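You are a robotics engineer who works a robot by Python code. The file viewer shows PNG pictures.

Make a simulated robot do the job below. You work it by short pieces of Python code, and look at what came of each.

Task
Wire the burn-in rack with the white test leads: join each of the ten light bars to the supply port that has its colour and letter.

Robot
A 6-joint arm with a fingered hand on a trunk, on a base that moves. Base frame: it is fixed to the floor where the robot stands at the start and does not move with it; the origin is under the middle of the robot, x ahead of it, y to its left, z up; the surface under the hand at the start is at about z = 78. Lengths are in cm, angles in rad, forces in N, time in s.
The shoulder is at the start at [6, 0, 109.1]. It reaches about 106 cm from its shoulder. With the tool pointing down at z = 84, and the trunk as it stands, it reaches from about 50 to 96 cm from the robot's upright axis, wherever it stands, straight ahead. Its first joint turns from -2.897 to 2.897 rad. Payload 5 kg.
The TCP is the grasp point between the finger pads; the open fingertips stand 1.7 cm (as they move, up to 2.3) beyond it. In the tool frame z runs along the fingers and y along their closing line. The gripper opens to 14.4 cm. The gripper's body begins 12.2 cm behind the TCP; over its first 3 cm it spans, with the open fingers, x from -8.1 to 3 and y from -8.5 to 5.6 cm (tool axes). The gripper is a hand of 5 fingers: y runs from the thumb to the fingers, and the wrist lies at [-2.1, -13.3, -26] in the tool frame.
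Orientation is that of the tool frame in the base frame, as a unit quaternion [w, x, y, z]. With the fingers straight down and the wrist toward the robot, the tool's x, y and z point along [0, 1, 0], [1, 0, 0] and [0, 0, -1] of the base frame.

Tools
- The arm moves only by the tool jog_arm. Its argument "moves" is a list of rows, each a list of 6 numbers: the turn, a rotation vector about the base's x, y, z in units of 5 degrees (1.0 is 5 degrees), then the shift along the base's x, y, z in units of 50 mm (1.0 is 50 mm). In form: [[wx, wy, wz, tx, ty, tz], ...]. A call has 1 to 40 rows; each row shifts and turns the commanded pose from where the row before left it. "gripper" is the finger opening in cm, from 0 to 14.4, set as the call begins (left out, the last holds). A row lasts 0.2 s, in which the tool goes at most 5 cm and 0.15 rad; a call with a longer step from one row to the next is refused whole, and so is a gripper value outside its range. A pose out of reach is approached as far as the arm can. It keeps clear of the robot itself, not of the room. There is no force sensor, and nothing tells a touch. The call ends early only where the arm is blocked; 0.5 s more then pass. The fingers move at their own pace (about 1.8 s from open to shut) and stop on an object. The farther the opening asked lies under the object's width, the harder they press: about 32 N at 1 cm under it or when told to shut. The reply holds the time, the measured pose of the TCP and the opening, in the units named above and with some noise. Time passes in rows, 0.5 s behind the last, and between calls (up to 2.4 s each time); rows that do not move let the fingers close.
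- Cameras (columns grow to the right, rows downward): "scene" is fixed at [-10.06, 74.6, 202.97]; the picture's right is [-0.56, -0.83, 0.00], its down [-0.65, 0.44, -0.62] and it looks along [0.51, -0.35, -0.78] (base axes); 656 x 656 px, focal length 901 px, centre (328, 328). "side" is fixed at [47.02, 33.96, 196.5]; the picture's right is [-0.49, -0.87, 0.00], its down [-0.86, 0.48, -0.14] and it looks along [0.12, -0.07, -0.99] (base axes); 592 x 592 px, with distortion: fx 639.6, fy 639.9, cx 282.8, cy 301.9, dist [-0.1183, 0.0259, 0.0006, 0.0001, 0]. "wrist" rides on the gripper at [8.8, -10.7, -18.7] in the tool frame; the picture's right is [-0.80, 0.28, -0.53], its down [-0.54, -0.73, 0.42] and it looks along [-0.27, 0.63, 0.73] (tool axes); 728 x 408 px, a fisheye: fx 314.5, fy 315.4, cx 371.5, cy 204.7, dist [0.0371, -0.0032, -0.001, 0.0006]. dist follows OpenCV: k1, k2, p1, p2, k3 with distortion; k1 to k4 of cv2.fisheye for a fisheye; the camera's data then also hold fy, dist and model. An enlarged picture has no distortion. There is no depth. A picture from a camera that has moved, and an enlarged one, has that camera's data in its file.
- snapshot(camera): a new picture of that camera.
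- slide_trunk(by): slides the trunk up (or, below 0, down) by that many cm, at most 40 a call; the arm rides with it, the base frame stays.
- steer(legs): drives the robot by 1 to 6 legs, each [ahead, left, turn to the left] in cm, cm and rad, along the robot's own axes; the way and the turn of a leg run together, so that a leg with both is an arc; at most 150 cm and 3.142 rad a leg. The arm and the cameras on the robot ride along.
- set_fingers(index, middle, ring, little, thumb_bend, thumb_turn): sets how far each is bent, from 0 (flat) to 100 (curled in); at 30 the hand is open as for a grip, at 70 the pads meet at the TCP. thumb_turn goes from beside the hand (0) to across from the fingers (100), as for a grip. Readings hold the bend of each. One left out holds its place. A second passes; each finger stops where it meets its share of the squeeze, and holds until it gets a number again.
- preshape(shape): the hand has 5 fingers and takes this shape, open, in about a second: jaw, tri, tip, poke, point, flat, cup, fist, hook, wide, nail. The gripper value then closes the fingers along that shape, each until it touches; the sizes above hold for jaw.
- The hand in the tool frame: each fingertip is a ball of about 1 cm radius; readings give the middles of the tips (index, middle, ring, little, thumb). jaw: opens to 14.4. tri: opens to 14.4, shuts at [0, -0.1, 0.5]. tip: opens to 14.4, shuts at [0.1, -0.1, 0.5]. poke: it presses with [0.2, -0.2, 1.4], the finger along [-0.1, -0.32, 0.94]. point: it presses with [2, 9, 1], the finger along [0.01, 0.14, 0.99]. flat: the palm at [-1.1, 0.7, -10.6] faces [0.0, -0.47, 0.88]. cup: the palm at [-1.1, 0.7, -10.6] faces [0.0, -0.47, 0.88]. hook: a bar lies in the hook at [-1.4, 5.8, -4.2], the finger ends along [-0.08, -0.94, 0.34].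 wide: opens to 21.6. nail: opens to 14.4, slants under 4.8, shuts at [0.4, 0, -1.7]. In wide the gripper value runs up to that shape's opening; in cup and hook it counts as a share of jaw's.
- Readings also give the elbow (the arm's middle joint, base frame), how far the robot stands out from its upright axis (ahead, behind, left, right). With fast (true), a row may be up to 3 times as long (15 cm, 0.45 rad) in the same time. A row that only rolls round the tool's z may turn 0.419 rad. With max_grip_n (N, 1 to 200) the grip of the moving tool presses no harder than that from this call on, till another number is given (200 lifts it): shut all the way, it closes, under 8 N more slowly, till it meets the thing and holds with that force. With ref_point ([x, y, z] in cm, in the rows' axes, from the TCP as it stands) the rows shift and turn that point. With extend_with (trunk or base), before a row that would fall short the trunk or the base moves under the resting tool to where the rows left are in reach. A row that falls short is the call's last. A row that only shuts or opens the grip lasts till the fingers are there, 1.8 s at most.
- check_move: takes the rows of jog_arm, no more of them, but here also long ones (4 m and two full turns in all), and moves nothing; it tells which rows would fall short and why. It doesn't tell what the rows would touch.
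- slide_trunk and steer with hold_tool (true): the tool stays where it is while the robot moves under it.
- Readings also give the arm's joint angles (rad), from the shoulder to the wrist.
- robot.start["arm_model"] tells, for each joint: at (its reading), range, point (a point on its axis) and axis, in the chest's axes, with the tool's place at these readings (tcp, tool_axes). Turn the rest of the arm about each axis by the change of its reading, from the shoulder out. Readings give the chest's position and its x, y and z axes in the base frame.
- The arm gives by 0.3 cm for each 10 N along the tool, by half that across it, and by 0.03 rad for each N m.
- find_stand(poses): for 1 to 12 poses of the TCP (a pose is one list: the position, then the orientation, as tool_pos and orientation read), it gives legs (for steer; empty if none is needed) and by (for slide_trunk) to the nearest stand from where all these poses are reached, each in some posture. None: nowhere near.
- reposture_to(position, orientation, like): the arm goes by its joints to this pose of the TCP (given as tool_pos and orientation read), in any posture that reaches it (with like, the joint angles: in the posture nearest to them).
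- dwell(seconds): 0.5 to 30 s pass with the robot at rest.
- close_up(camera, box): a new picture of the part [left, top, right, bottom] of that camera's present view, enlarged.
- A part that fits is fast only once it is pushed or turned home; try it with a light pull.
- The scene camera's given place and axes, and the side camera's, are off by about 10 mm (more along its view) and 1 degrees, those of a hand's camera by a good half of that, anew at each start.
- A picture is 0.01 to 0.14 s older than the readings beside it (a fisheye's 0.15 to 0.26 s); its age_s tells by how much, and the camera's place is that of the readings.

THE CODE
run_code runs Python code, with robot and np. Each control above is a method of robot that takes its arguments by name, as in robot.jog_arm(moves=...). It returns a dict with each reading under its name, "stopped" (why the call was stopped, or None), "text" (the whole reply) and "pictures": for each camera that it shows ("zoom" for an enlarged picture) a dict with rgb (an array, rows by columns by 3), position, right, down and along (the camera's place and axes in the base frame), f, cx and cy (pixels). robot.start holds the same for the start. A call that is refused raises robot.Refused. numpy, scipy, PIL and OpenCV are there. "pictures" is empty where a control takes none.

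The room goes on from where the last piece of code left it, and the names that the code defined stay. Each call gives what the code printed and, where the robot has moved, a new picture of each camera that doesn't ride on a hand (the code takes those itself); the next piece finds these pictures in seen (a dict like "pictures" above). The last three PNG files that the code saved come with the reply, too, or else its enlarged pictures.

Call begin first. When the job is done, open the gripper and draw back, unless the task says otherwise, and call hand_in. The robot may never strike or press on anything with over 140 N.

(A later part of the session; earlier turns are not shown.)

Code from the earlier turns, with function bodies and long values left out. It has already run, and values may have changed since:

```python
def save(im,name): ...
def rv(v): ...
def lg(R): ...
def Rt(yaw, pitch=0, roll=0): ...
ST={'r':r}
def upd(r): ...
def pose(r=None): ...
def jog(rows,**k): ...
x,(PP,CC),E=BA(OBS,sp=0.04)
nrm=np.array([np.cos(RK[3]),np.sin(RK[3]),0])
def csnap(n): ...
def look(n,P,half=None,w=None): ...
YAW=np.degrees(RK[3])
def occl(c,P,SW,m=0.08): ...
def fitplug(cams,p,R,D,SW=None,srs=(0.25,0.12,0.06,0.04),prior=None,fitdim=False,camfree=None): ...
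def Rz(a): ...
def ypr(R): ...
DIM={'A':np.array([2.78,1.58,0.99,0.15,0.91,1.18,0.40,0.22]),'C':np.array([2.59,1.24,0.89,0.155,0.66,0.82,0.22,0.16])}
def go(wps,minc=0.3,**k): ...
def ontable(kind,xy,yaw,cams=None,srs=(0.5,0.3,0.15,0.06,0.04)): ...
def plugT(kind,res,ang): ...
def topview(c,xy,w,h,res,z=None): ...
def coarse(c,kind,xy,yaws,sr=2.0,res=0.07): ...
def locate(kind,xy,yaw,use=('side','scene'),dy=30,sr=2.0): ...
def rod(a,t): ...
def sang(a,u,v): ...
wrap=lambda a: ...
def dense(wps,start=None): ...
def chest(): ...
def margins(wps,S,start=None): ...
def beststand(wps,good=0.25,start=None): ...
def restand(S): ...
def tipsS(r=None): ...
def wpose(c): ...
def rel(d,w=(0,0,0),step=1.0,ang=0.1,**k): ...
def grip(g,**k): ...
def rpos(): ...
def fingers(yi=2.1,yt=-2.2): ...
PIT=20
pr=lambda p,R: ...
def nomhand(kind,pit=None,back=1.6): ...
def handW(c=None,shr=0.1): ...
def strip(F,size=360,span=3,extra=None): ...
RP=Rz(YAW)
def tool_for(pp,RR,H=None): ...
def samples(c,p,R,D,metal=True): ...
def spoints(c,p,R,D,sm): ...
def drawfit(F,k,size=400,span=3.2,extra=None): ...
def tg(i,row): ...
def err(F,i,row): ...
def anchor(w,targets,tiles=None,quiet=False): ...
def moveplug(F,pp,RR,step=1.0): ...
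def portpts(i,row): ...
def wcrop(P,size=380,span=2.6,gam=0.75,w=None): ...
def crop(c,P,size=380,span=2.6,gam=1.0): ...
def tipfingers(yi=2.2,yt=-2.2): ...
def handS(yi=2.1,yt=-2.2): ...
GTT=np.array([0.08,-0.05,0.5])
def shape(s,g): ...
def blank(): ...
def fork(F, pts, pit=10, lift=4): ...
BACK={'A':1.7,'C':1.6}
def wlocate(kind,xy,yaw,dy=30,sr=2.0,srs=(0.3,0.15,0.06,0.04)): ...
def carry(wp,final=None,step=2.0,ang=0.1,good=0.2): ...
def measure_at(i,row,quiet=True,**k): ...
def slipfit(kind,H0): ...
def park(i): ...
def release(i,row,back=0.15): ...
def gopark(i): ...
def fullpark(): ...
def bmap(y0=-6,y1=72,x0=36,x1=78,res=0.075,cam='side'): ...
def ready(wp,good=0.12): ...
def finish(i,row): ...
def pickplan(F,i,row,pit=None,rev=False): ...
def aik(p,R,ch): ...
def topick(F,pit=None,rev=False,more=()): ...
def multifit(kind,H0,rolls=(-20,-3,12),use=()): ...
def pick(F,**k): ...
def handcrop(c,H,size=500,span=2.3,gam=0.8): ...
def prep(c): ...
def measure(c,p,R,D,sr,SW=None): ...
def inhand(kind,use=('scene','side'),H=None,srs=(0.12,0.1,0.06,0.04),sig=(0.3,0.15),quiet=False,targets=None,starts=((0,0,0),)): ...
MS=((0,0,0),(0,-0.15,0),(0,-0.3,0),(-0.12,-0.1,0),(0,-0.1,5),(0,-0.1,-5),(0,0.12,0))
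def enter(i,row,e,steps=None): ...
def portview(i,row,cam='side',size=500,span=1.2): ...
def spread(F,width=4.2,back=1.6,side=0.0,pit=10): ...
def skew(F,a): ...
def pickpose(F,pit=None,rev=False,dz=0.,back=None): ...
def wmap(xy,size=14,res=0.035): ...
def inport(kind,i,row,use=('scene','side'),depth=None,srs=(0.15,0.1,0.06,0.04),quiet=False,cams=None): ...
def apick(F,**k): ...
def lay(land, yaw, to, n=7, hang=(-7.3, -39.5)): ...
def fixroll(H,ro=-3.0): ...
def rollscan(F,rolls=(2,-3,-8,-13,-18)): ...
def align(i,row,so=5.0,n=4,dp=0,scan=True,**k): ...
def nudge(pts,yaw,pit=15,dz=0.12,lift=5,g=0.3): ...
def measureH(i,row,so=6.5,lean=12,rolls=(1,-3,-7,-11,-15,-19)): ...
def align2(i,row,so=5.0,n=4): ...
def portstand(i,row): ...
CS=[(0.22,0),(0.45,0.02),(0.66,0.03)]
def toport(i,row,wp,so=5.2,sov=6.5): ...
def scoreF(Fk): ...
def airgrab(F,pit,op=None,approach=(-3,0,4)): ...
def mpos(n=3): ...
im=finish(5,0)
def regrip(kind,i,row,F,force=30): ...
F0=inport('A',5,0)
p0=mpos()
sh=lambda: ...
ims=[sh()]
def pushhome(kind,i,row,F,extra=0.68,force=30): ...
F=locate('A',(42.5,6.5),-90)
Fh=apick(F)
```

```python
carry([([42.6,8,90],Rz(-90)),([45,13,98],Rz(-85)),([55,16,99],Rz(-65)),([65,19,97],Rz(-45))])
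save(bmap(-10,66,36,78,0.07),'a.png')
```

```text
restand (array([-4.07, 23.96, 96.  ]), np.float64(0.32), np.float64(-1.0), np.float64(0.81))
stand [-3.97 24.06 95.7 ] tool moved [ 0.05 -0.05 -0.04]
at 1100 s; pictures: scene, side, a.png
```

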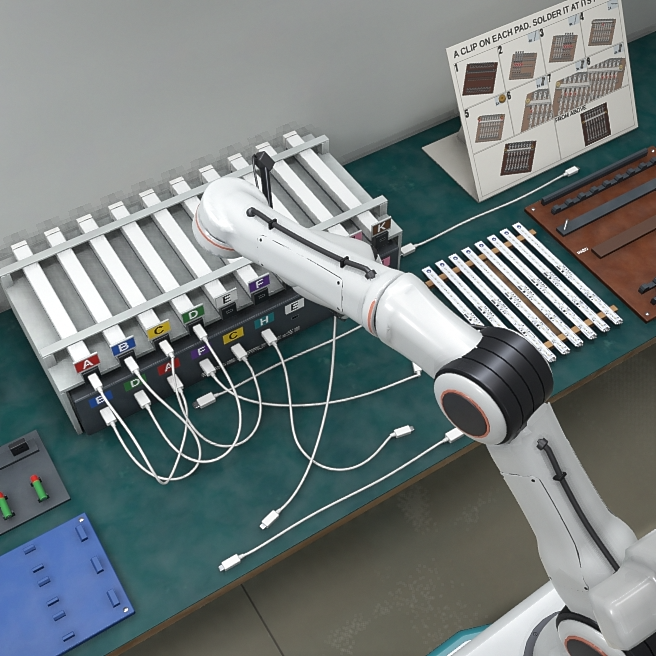

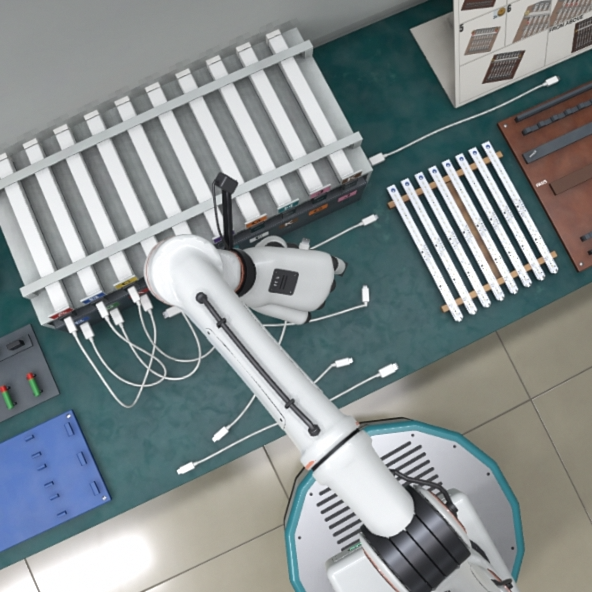

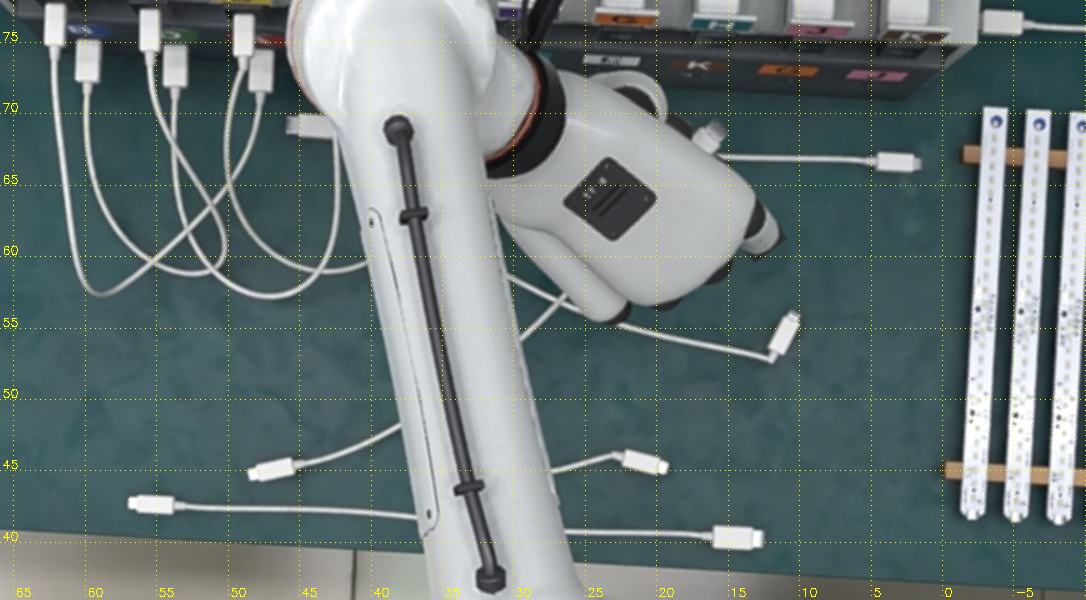

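```python
carry([([68,16.5,99],Rz(-40))],step=1)
im=bmap(25,60,38,60,0.07,'scene')
F,e=toport(6,0,[[([65.5,21,95],Rz(-15))]]);save(im,'a.png')
```

```text
tip [-5.612 -0.203  1.004] [-0.8 14.  -5.1] in hand [ 1.715 -0.116 -0.34 ] [-0.3  0.8 -7.3] anch 7 [61, 71] [65, 82] sd [0.005 0.013 0.026]
rollscan [98, 110, 113, 101, 88, 77] [ 1.72  -0.124 -0.352] [-0.2  0.9 -7. ] [61, 71]
tip [-4.302  0.068 -0.095] [ 1.3 -0.4 -0.9] in hand [ 1.704 -0.205 -0.246] [ 1.   0.3 -8. ] anch 5 [52, 48] [54, 60] sd [0.004 0.01  0.024]
tip [-4.24  -0.061  0.016] [ 0.4 -0.3  0.3] in hand [ 1.696 -0.199 -0.3  ] [ 1.2  0.  -7.5] anch 4 [7, 43] [9, 56] sd [0.006 0.013 0.032]
Traceback (most recent call last):
  File "code126", line 3, in <module>
    F,e=toport(6,0,[[([65.5,21,95],Rz(-15))]]);save(im,'a.png')
        ~~~~~~^^^^^^^^^^^^^^^^^^^^^^^^^^^^^^^^
  File "code103", line 5, in toport
    Fb=measureH(i,row,so=sov);F,e=align2(i,row,so=so);save(np.hstack([strip(Fb,300,2.2),strip(F,300,2.2)]),'c.png');return F,e
                                  ~~~~~~^^^^^^^^^^^^^
  File "code96", line 14, in align2
    if F['n'][0]<25 or F['na']<1: save(strip(F,450,2.3),'a.png');raise RuntimeError('poor measurement')
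                                                                 ^^^^^^^^^^^^^^^^^^^^^^^^^^^^^^^^^^^^^^
RuntimeError: poor measurement
at 1111 s; pictures: scene, side, a.png
```

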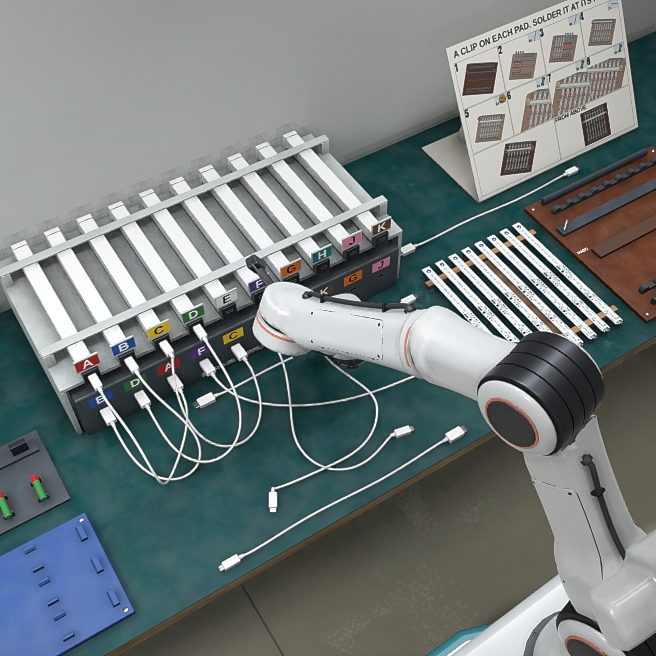

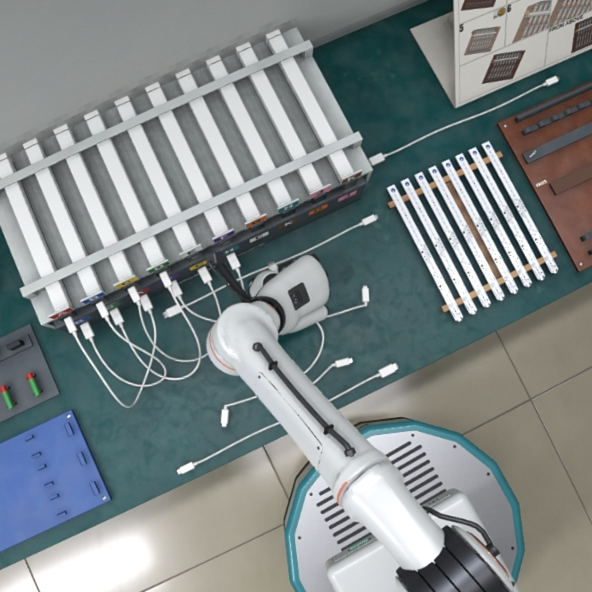

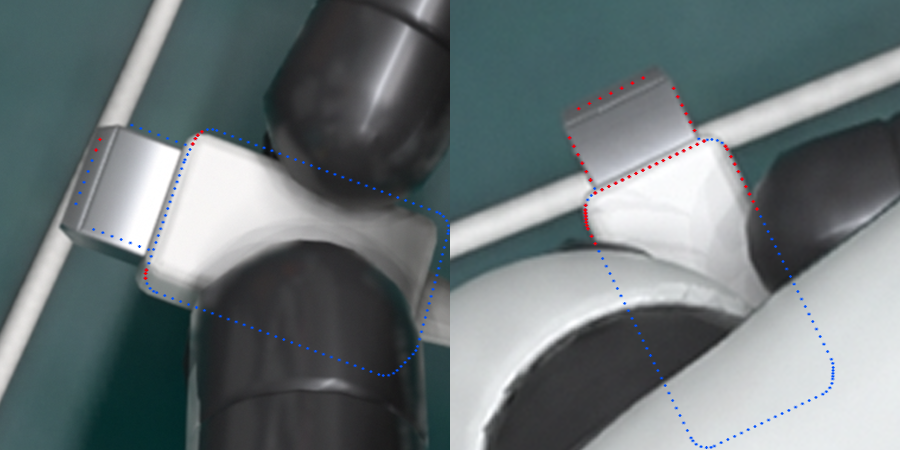

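```python
print(ST['r']['grip_width'],MS)
Fb=measureH(6,0);F,e=align2(6,0,so=5.2);save(np.hstack([strip(Fb,300,2.2),strip(F,300,2.2)]),'c.png');print(ST['r']['grip_width'])
```

```text
0.66 ((0, 0, 0), (0, -0.15, 0), (0, -0.3, 0), (-0.12, -0.1, 0), (0, -0.1, 5), (0, -0.1, -5), (0, 0.12, 0))
tip [-5.459  0.098  0.731] [ 1.4 11.  -2.8] in hand [ 1.643 -0.141 -0.052] [ 1.2 -0.3 -9.8] anch 6 [59, 60] [60, 68] sd [0.005 0.011 0.03 ]
rollscan [83, 87, 102, 108, 106, 90] [ 1.65  -0.148 -0.066] [  1.2  -0.1 -11. ] [59, 59]
tip [-4.382 -0.213 -0.048] [-1.7  0.1  0.1] in hand [ 1.655 -0.075 -0.065] [ -0.6   0.1 -10.9] anch 5 [61, 50] [62, 61] sd [0.004 0.007 0.024]
tip [-4.28   0.008  0.062] [0.  0.2 0. ] in hand [ 1.65  -0.072 -0.059] [ -0.4   0.2 -10.9] anch 5 [60, 46] [60, 56] sd [0.004 0.008 0.024]
0.65
at 1115 s; pictures: scene, side, c.png
```

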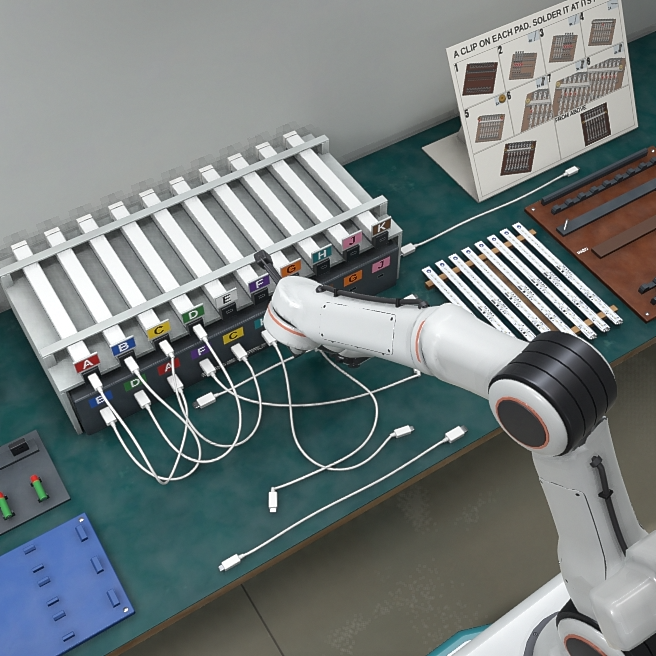

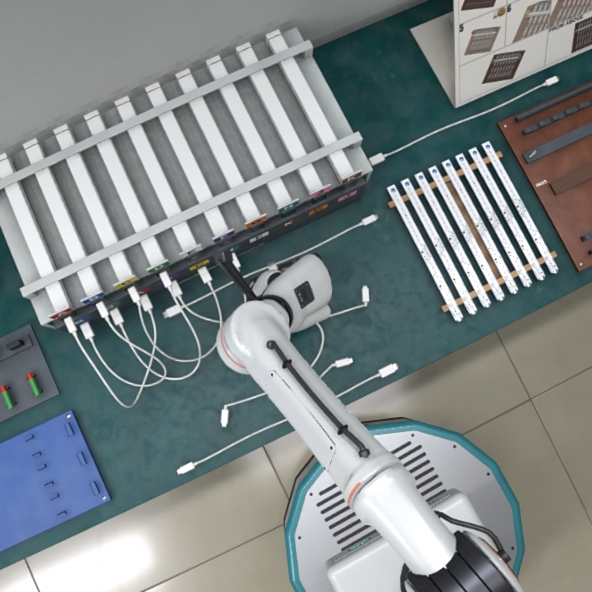

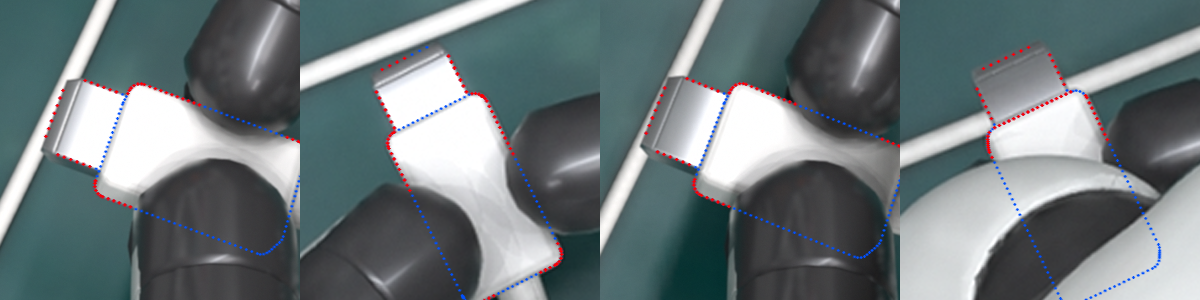

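```python
im,e2=enter(6,0,e);save(im,'a.png')
```

```text
aim 0.3 hand [ 0.17  0.07 -0.01] tip [0.04 0.17 0.34] [-1.7 -1.6 -1.6] slip [ 0.04 -0.18 -0.44] [32] 0.65
aim 0.6 hand [0.62 0.05 0.17] tip [0.32 0.03 0.04] [ 3.3 -0.1  0.6] slip [0.1  0.06 0.05] [35] 0.54
aim 0.9 hand [ 0.68 -0.08  0.14] tip [0.44 0.14 0.19] [ 3.9  2.8 -0.6] slip [0.2  0.02 0.01] [50] 0.53
at 1120 s; pictures: scene, side, a.png
```

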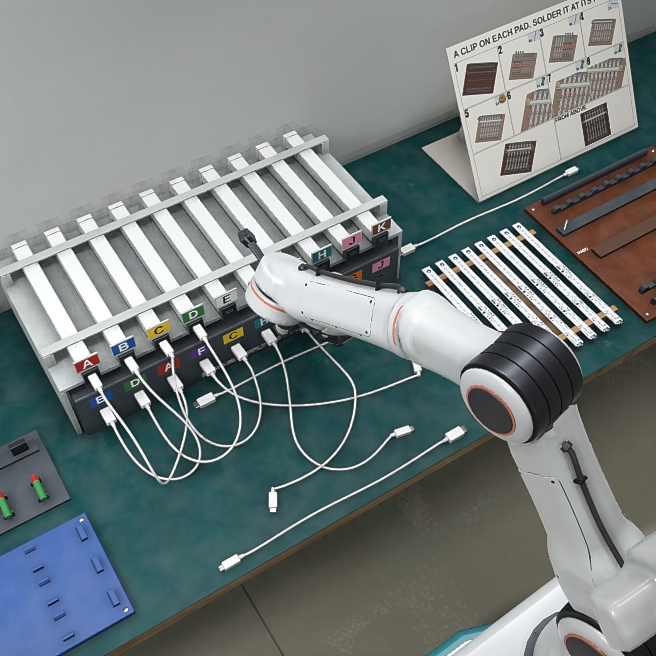

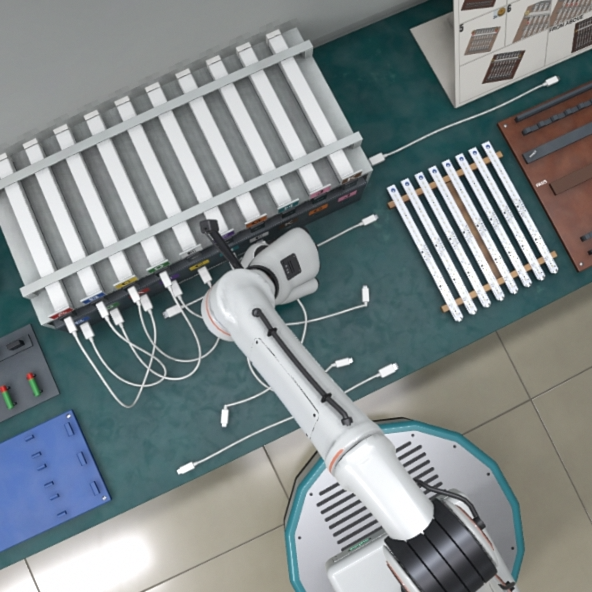

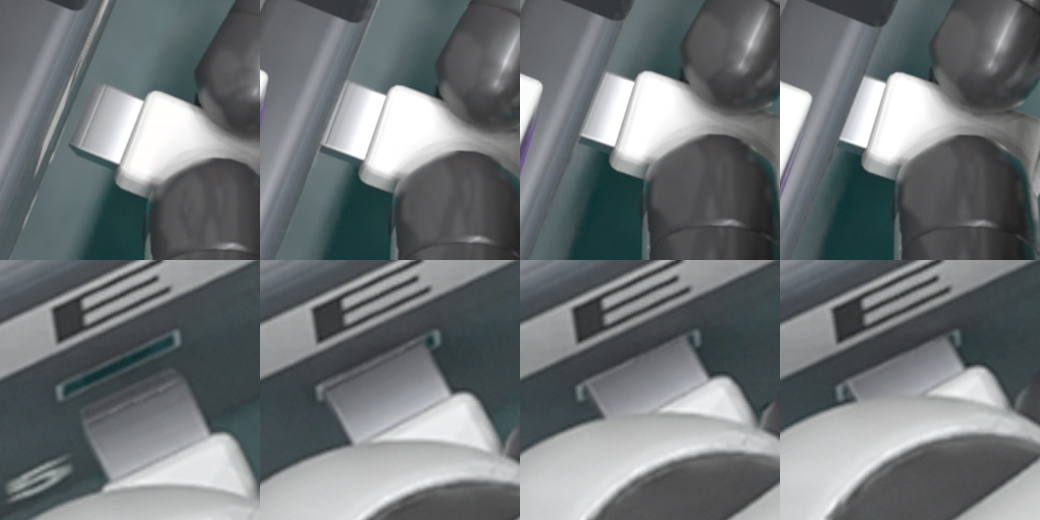

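```python
im=finish(6,0);save(im,'b.png');fullpark();save(bmap(-10,66,36,78,0.07),'a.png')
```

```text
port 6 0 front [-0.469 -0.004  0.013] [2.8 1.4 2.2] [111, 117] [113, 126]
regrip shift [ 0.15  0.1  -0.04] [98] True
push [(0.2, 0.1), (0.4, 0.16), (0.6, 0.17), (0.8, 0.55), (1.0, 0.67), (1.15, 0.68)] width 1.22 1.21
port 6 0 front [-0.011  0.023  0.019] [0.9 2.  2.2] [106, 111] [106, 118]
at 1161 s; pictures: scene, side, b.png, a.png
```

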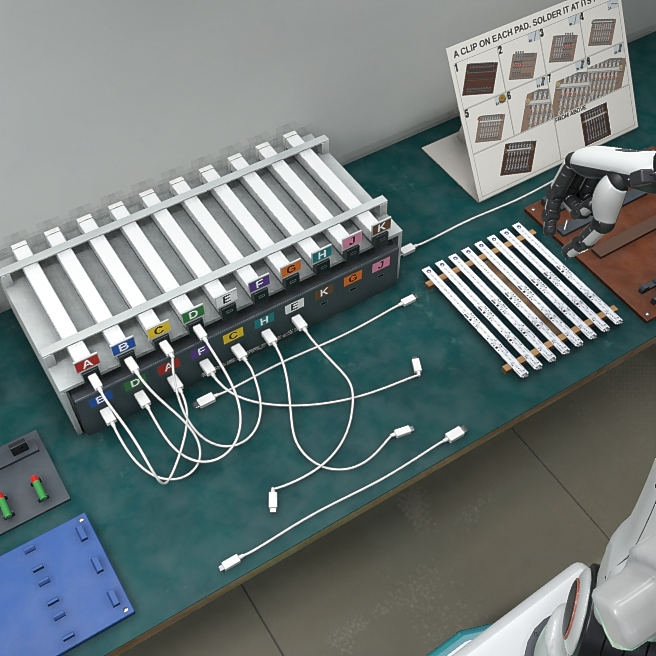

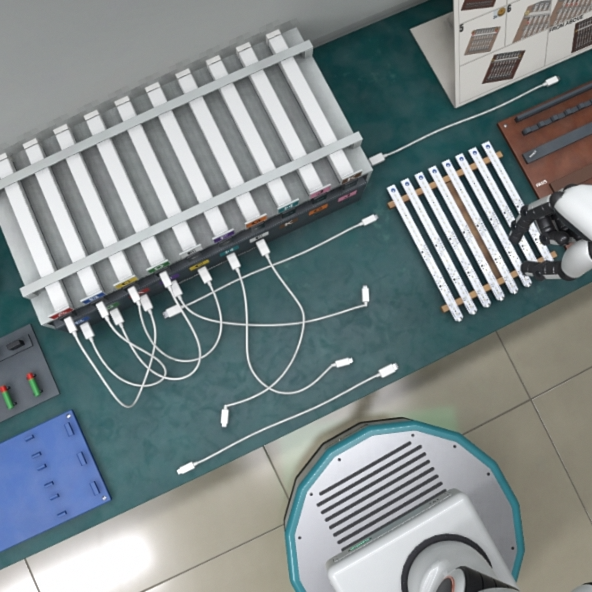

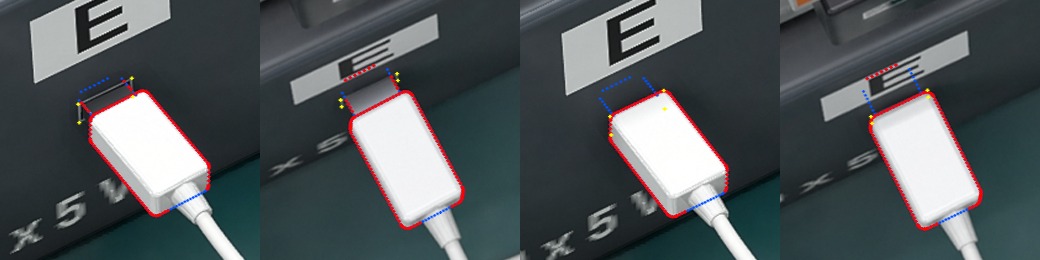

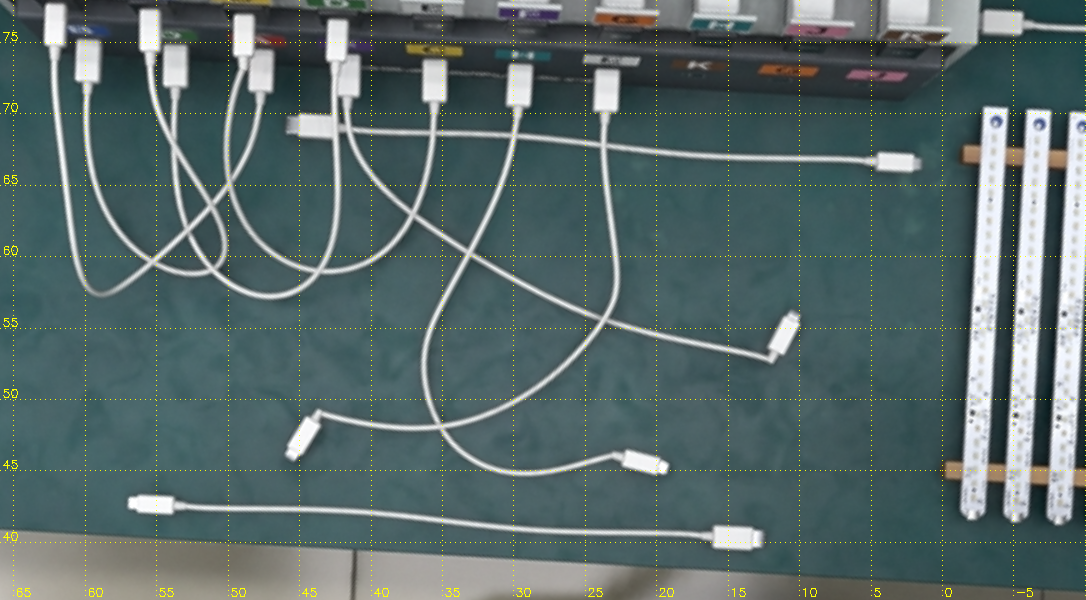

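```python
F=locate('C',(47.4,44.7),147);F['kind']='C'
for yo in (0,-10,-20):
    ST['yo']=yo
    p1,R1=pickpose(F)
    wp=[(np.array([57,40,96.]),Rt(70,PIT)),(p1+[0,0,10],R1),(p1,R1),(p1+[0,0,10],R1),(np.array([60,36,98.]),Rt(70,PIT)),(np.array([64,35,95.]),Rt(0,PIT))]
    print(yo,beststand(wp,start=pose()))
ST['yo']=0
save(strip(F,400),'a.png')
```

```text
[(0.88, array([47.54, 44.7 ]), np.int64(147)), (0.88, array([47.4 , 44.77]), np.int64(147))]
C front [46.43  45.417 78.355] [147.    0.5   0.9] [111, 101] [114, 101]
0 (array([-4.13, 23.96, 95.79]), np.float64(0.37), np.float64(0.37), np.float64(0.67))
-10 (array([-4.13, 23.96, 95.79]), np.float64(0.37), np.float64(0.37), np.float64(0.67))
-20 (array([-4.13, 23.96, 95.79]), np.float64(0.37), np.float64(0.37), np.float64(0.66))
at 1161 s; pictures: a.png
```

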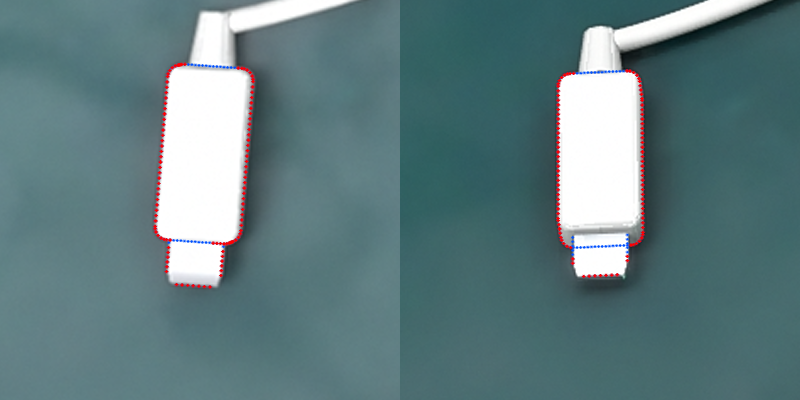

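```python
topick(F);Fh=apick(F);print(ST['r']['grip_width'],rpos())
save(strip(Fh,400),'a.png')
```

```text
skew 0 (13.34, 74)
hover fit [-0.077  0.02   0.025] [147.2   0.2  -0. ] [75] [75]
down: aim 77.5 read 77.74 77.54
width 0.51 0.37
in hand [ 1.684 -0.101 -0.631] ypr [ 3.4 15.4 -0.3] pinch [-1.417 -0.009  0.96 ] [22, 45] [25, 47]
refit [ 1.761 -0.096 -0.644] [ 0.5 12.  -2.2] [24] [26]
0.37 [47.65 44.57 80.51]
at 1180 s; pictures: scene, side, a.png
```

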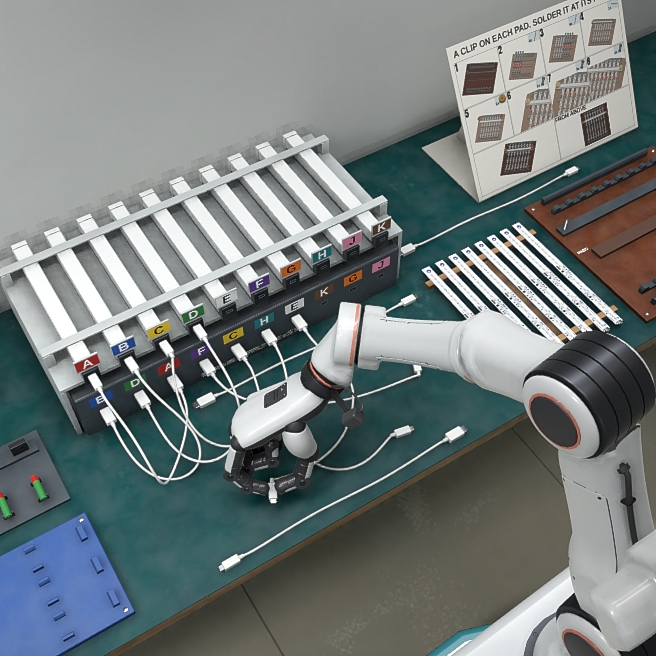

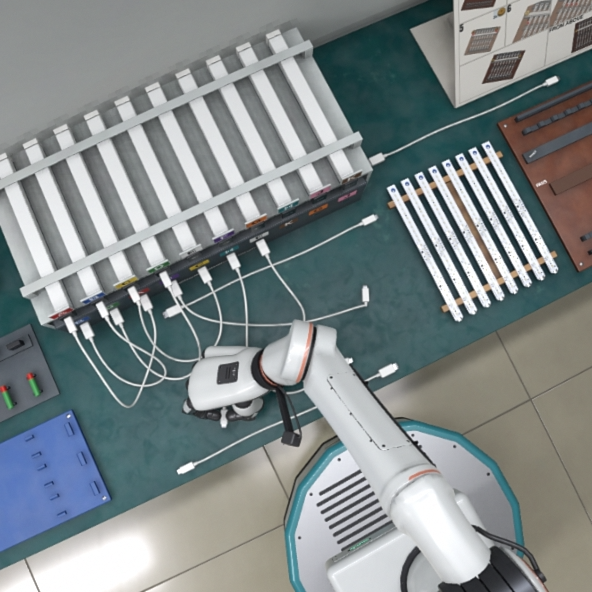

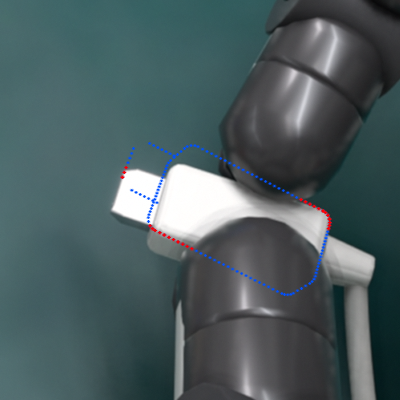

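```python
def refit(use=('scene','side')):
    kind=ST['kind'];w=csnap('wrist');pt,Rt_=wpose(w);H0=nomhand(kind,PIT,BACK[kind]);p=pt+Rt_@H0[0]
    c=look('wrist',p-Rt_@H0[1][:,0]*0.3,w=w);SW=handW(c);cams=[c];R=Rt_@H0[1]
    for n in use:
        k=look(n,p-R[:,0]*0.8)
        if not occl(k,np.array([p+R[:,0]*0.5,p-R[:,0]*0.2+R[:,1]*.7,p-R[:,0]*0.2-R[:,1]*.7]),SW).all(): cams.append(k)
    best=None
    for dy in (0.13,-0.05):
      for dz,ro in ((0.05,-2),(-0.15,-8),(-0.3,-12)):
        for dp in (0,-8):
          for dyaw in (0,6):
            R1=R@rv([0,0,np.radians(dyaw)])@rv([0,-np.radians(dp),0])@rv([np.radians(ro),0,0]);p1=p+R@[-1.6,dy,dz]+R1@[1.6,0,0]
            Fk=fitplug(cams,p1,R1,DIM[kind],SW=SW,prior=lambda pp,RR:np.r_[(pp-p1)/0.15,lg(R1.T@RR)/[0.06,0.1,0.1]],camfree=[0]+[0.07]*(len(cams)-1),srs=(0.15,0.1,0.06,0.04));Fk['score']=scoreF(Fk)
            if best is None or Fk['score']>best['score']: best=Fk
    F=best;F['H']=(Rt_.T@(F['p']-pt),Rt_.T@F['R']);F['kind']=kind;F['tool']=(pt,Rt_);ST['H']=F['H']
    print('refit',F['H'][0],ypr(Rt(0,PIT)@F['H'][1]),F['n'],F['nt'],round(F['score']));return F
Fh=refit();save(strip(Fh,400,2.3),'a.png')
```

```text
refit [ 1.551 -0.204 -0.159] [ 3.5 -0.7 -0.5] [63, 59, 70] [64, 61, 88] 181
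at 1180 s; pictures: a.png
```

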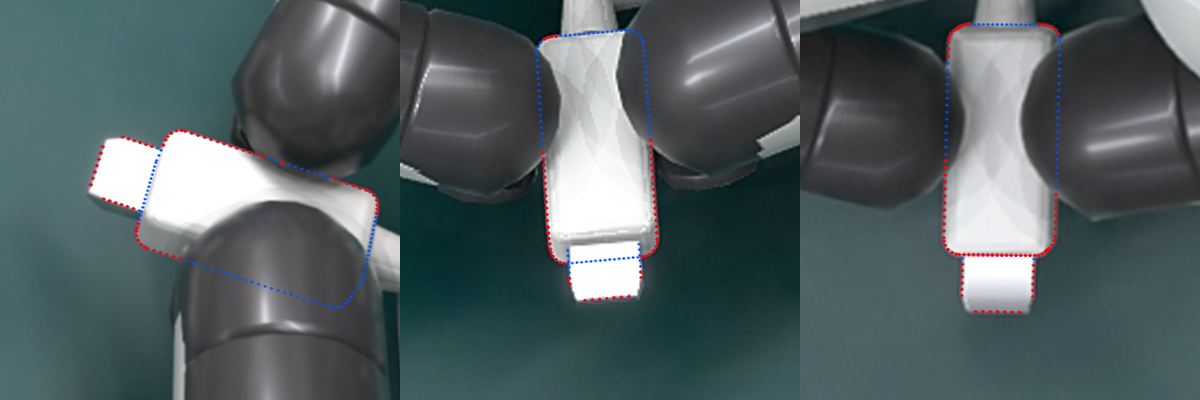

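```python
F,e=toport(4,1,[[([48,42,89],Rz(135)),([51,39,96],Rz(90))],[([57,36,99],Rz(45)),([63,35,98],Rz(5))]])
```

```text
tip [-5.847 -0.052  1.065] [-1.8 11.5  0.9] in hand [ 1.559 -0.159 -0.096] [ 1.6 -0.9 -0.3] anch 3 [65, 63] [68, 71] sd [0.005 0.012 0.025]
rollscan [105, 108, 95, 82, 91, 87] [ 1.554 -0.15  -0.081] [ 1.2 -1.7 -3. ] [67, 61]
tip [-4.583  0.187  0.049] [-0.3  0.   0.2] in hand [ 1.545 -0.147 -0.066] [ 1.1 -2.  -2.7] anch 1 [59, 38] [64, 61] sd [0.003 0.009 0.021]
tip [-4.508 -0.062 -0.003] [ 0.4  0.3 -0.2] in hand [ 1.548 -0.149 -0.073] [ 1.3 -1.7 -2.9] anch 1 [60, 55] [65, 66] sd [0.004 0.009 0.02 ]
at 1191 s; pictures: scene, side, c.png
```

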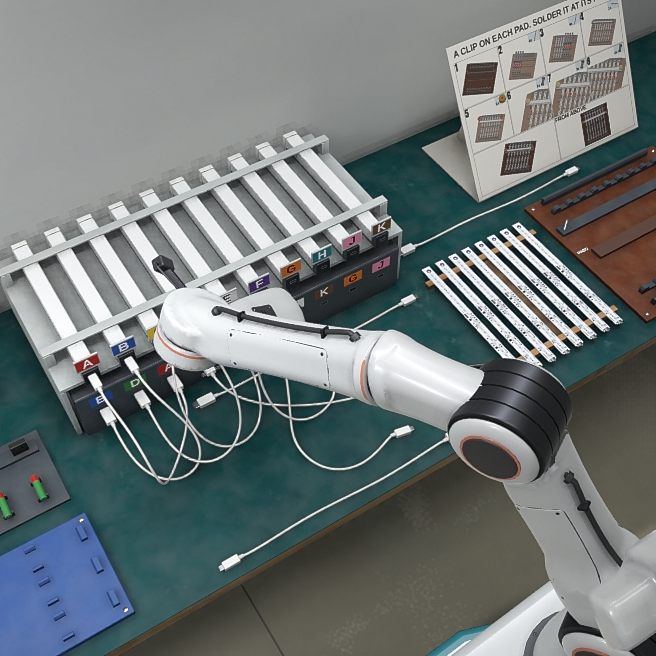

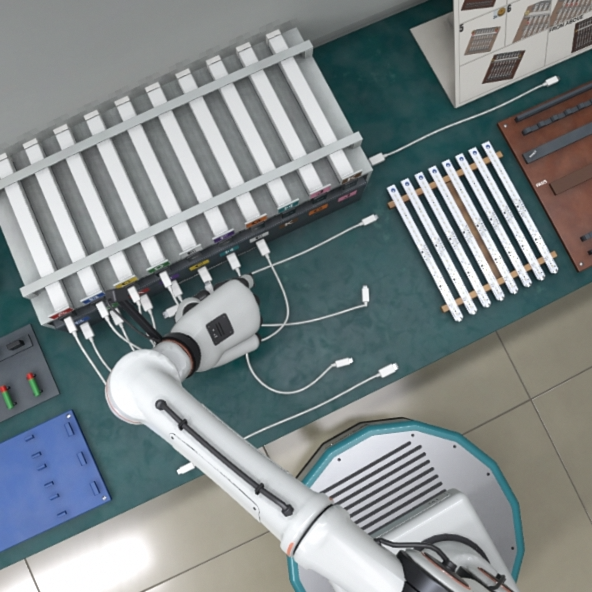

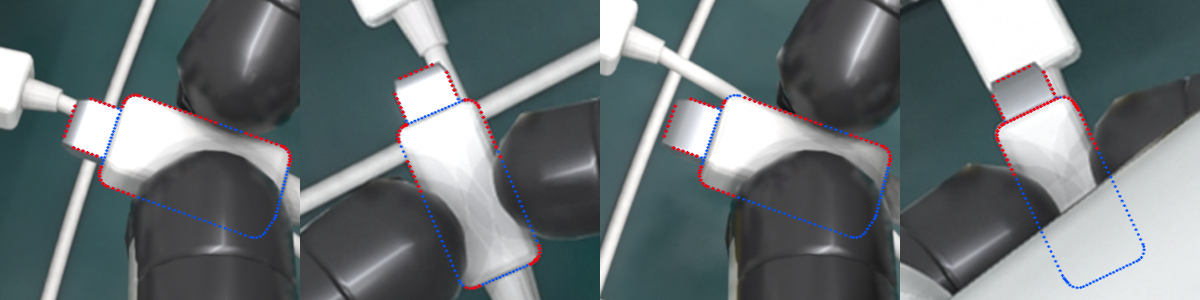

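```python
im,e2=enter(4,1,e*[1,0.6,1],steps=CS);save(im,'a.png')
```

```text
aim 0.22 hand [ 0.    0.1  -0.05] tip [ 0.11 -0.01 -0.14] [-0.2  3.  -1.3] slip [0.11 0.01 0.16] [55] 0.43
aim 0.45 hand [ 0.2  -0.01 -0.15] tip [ 0.17 -0.03 -0.18] [ 0.5  3.3 -1. ] slip [0.17 0.02 0.2 ] [49] 0.43
aim 0.66 hand [ 0.46 -0.03 -0.04] tip [ 0.21 -0.19 -0.17] [ 0.9  2.2 -2.2] slip [0.25 0.   0.23] [50] 0.46
at 1196 s; pictures: scene, side, a.png
```

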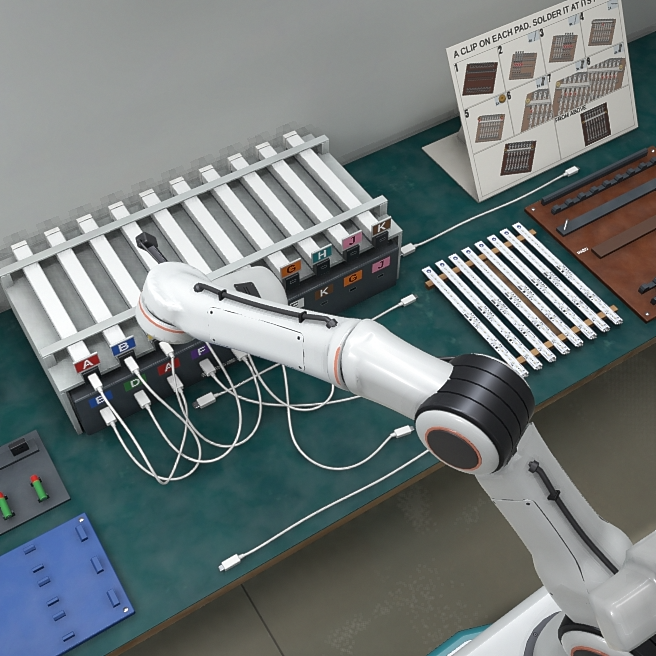

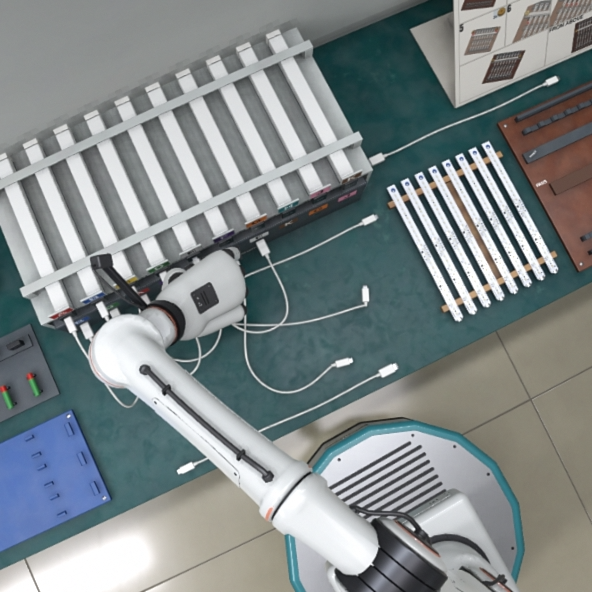

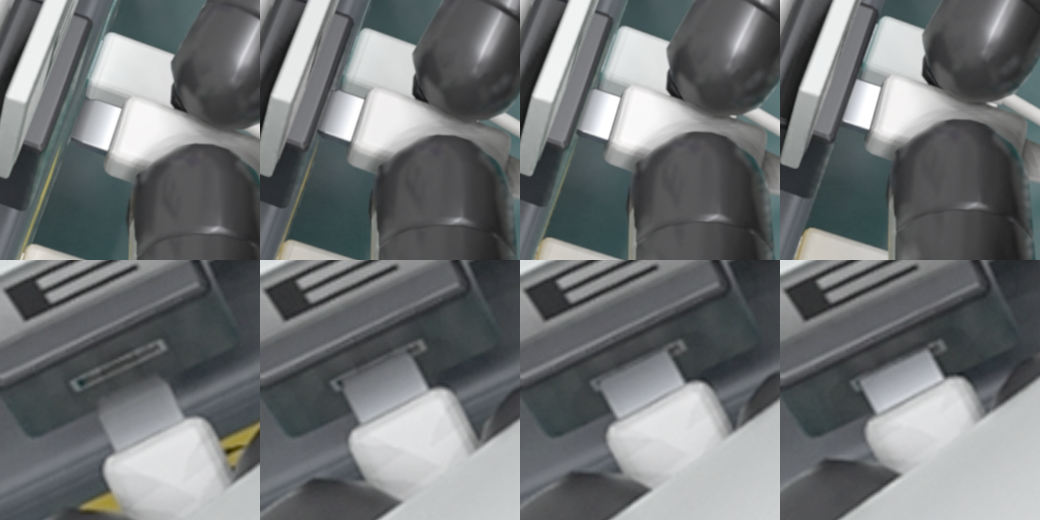

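```python
H0=ST['H']
def more(i,row,dx,dy=0,dz=0):
    rel(RP@[dx,dy,dz],step=0.1);ST['x']+=dx
    F=slipfit(ST['kind'],ST['H']);e2,a2=err(F,i,row);print('aim',round(ST['x'],2),'tip',e2.round(2),a2,'slip',F['slip'].round(2),F['n'],ST['r']['grip_width'])
    return np.vstack([wcrop(PP[i,row]-nrm*1.1,350,2.0),crop(look('side',PP[i,row]),PP[i,row]-nrm*0.3,350,1.2,0.7)])
ims=[more(4,1,0.0,0.04,0.08),more(4,1,0.15,0,0.02)]
save(np.hstack(ims),'a.png')
```

```text
aim 0.66 tip [ 0.18 -0.19 -0.23] [ 1.9  1.  -1.4] slip [0.26 0.06 0.26] [36] 0.46
aim 0.81 tip [ 0.73  0.05 -0.48] [ 0.1 -7.8 -1.9] slip [-0.24  0.05  0.23] [33] 0.46
at 1197 s; pictures: scene, side, a.png
```

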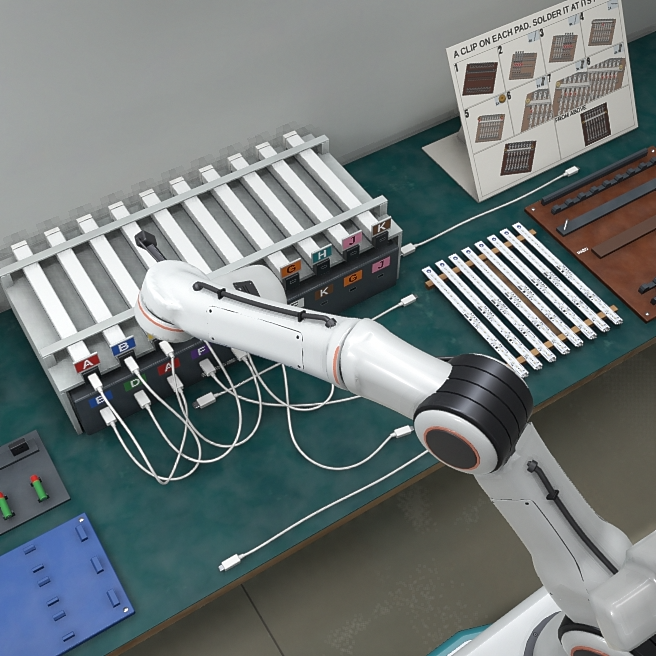

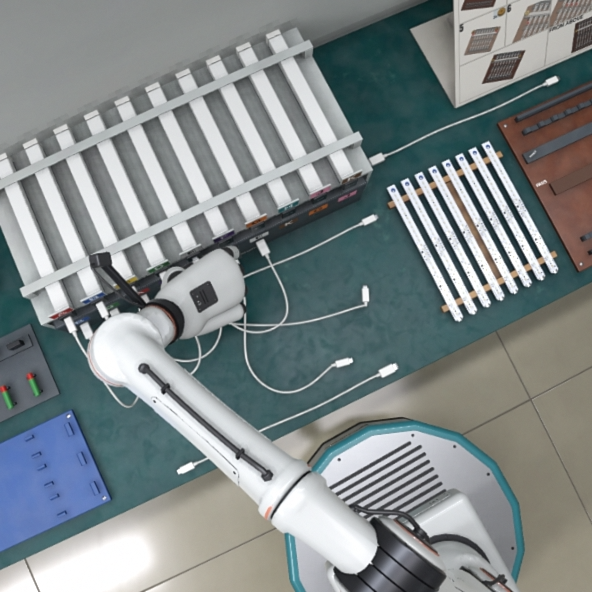

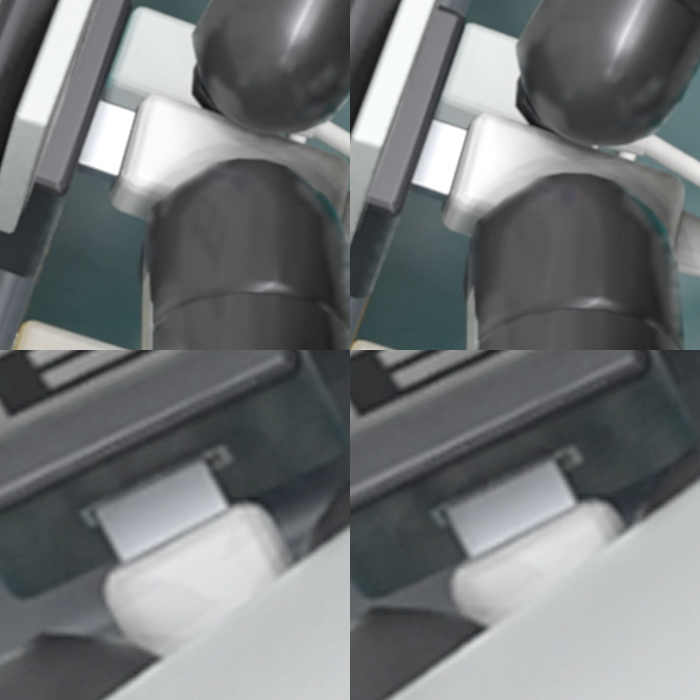

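```python
im=finish(4,1);save(im,'b.png');fullpark();save(bmap(-10,66,36,78,0.07),'a.png')
```

```text
port 4 1 front [-0.414  0.026 -0.02 ] [ 1.6  2.6 -0.8] [106, 98] [114, 116]
regrip shift [ 0.04 -0.11 -0.03] [52] True
push [(0.2, 0.06), (0.4, 0.06), (0.6, 0.27), (0.8, 0.42), (1.0, 0.47), (1.09, 0.48)] width 0.73 0.71
port 4 1 front [-0.058 -0.019  0.004] [ 6.1 -0.8 -0.8] [101, 81] [101, 81]
at 1232 s; pictures: scene, side, b.png, a.png
```

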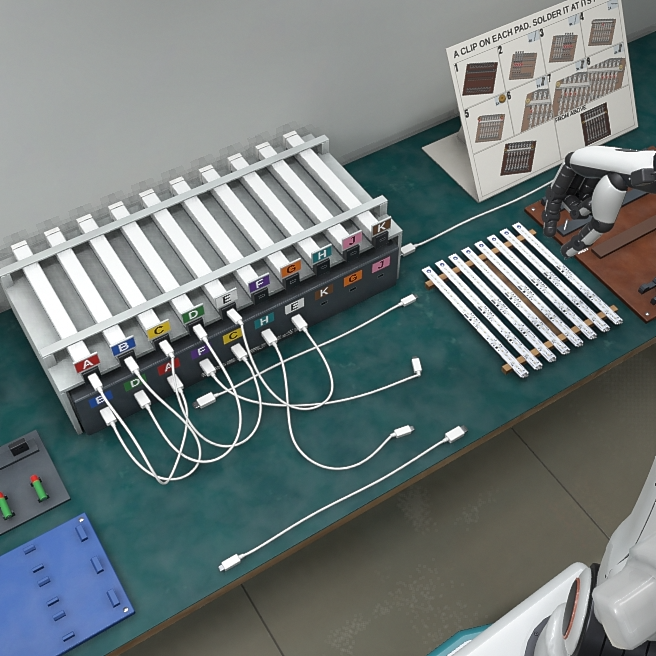

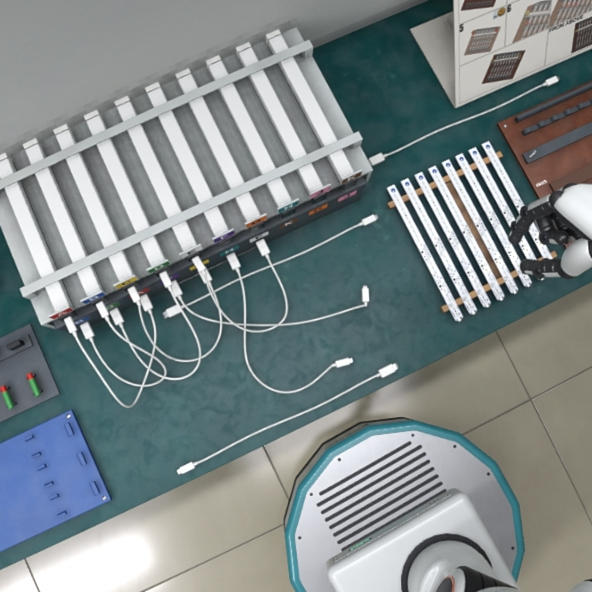

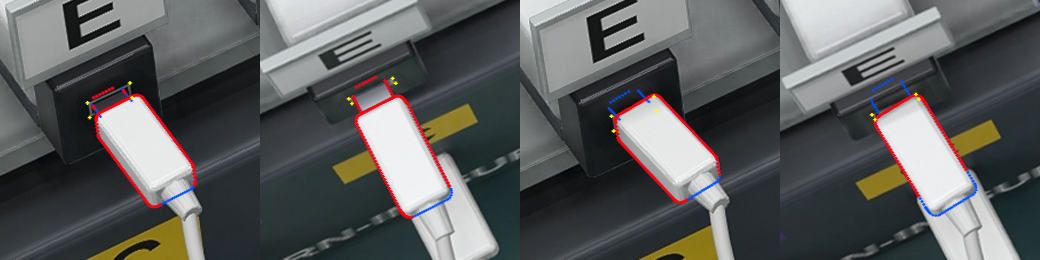

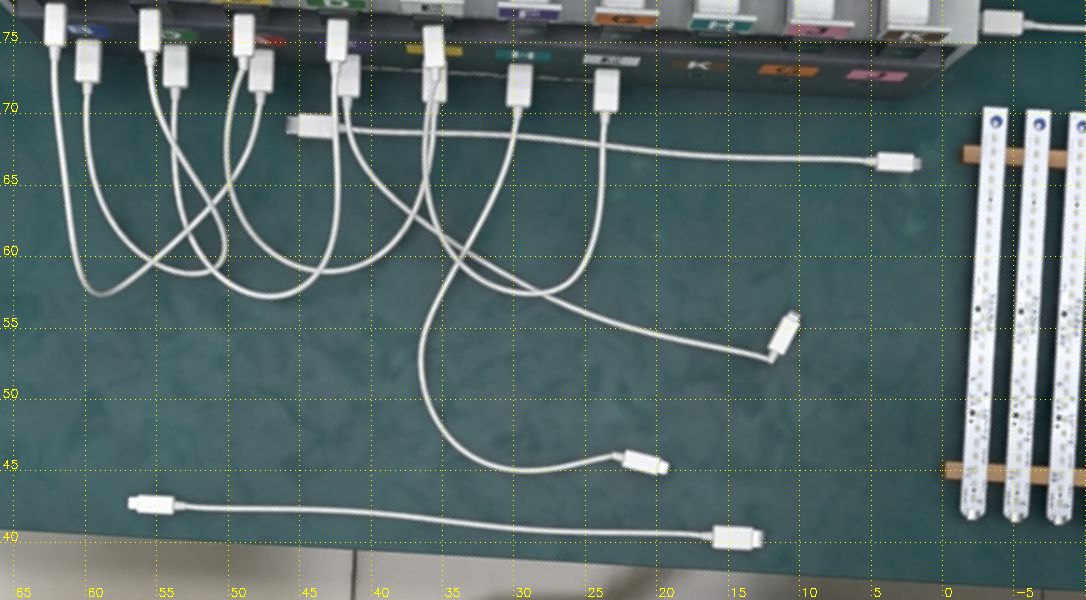

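```python
gopark(4);F=inport('C',4,1)
pushhome('C',4,1,F,extra=0.55);gopark(4);F=inport('C',4,1)
save(strip(F,350,3,portpts(4,1)),'a.png')
```

```text
port 4 1 front [-0.059 -0.019  0.004] [ 6.1 -0.8 -0.8] [101, 81] [101, 81]
regrip shift [ 0.05 -0.04 -0.03] [58] True
push [(0.2, 0.11), (0.4, 0.24), (0.6, 0.2)] width 1.19 1.08
port 4 1 front [-0.055 -0.017  0.009] [ 4.9 -2.4 -0.6] [101, 84] [101, 91]
at 1257 s; pictures: scene, side, a.png
```

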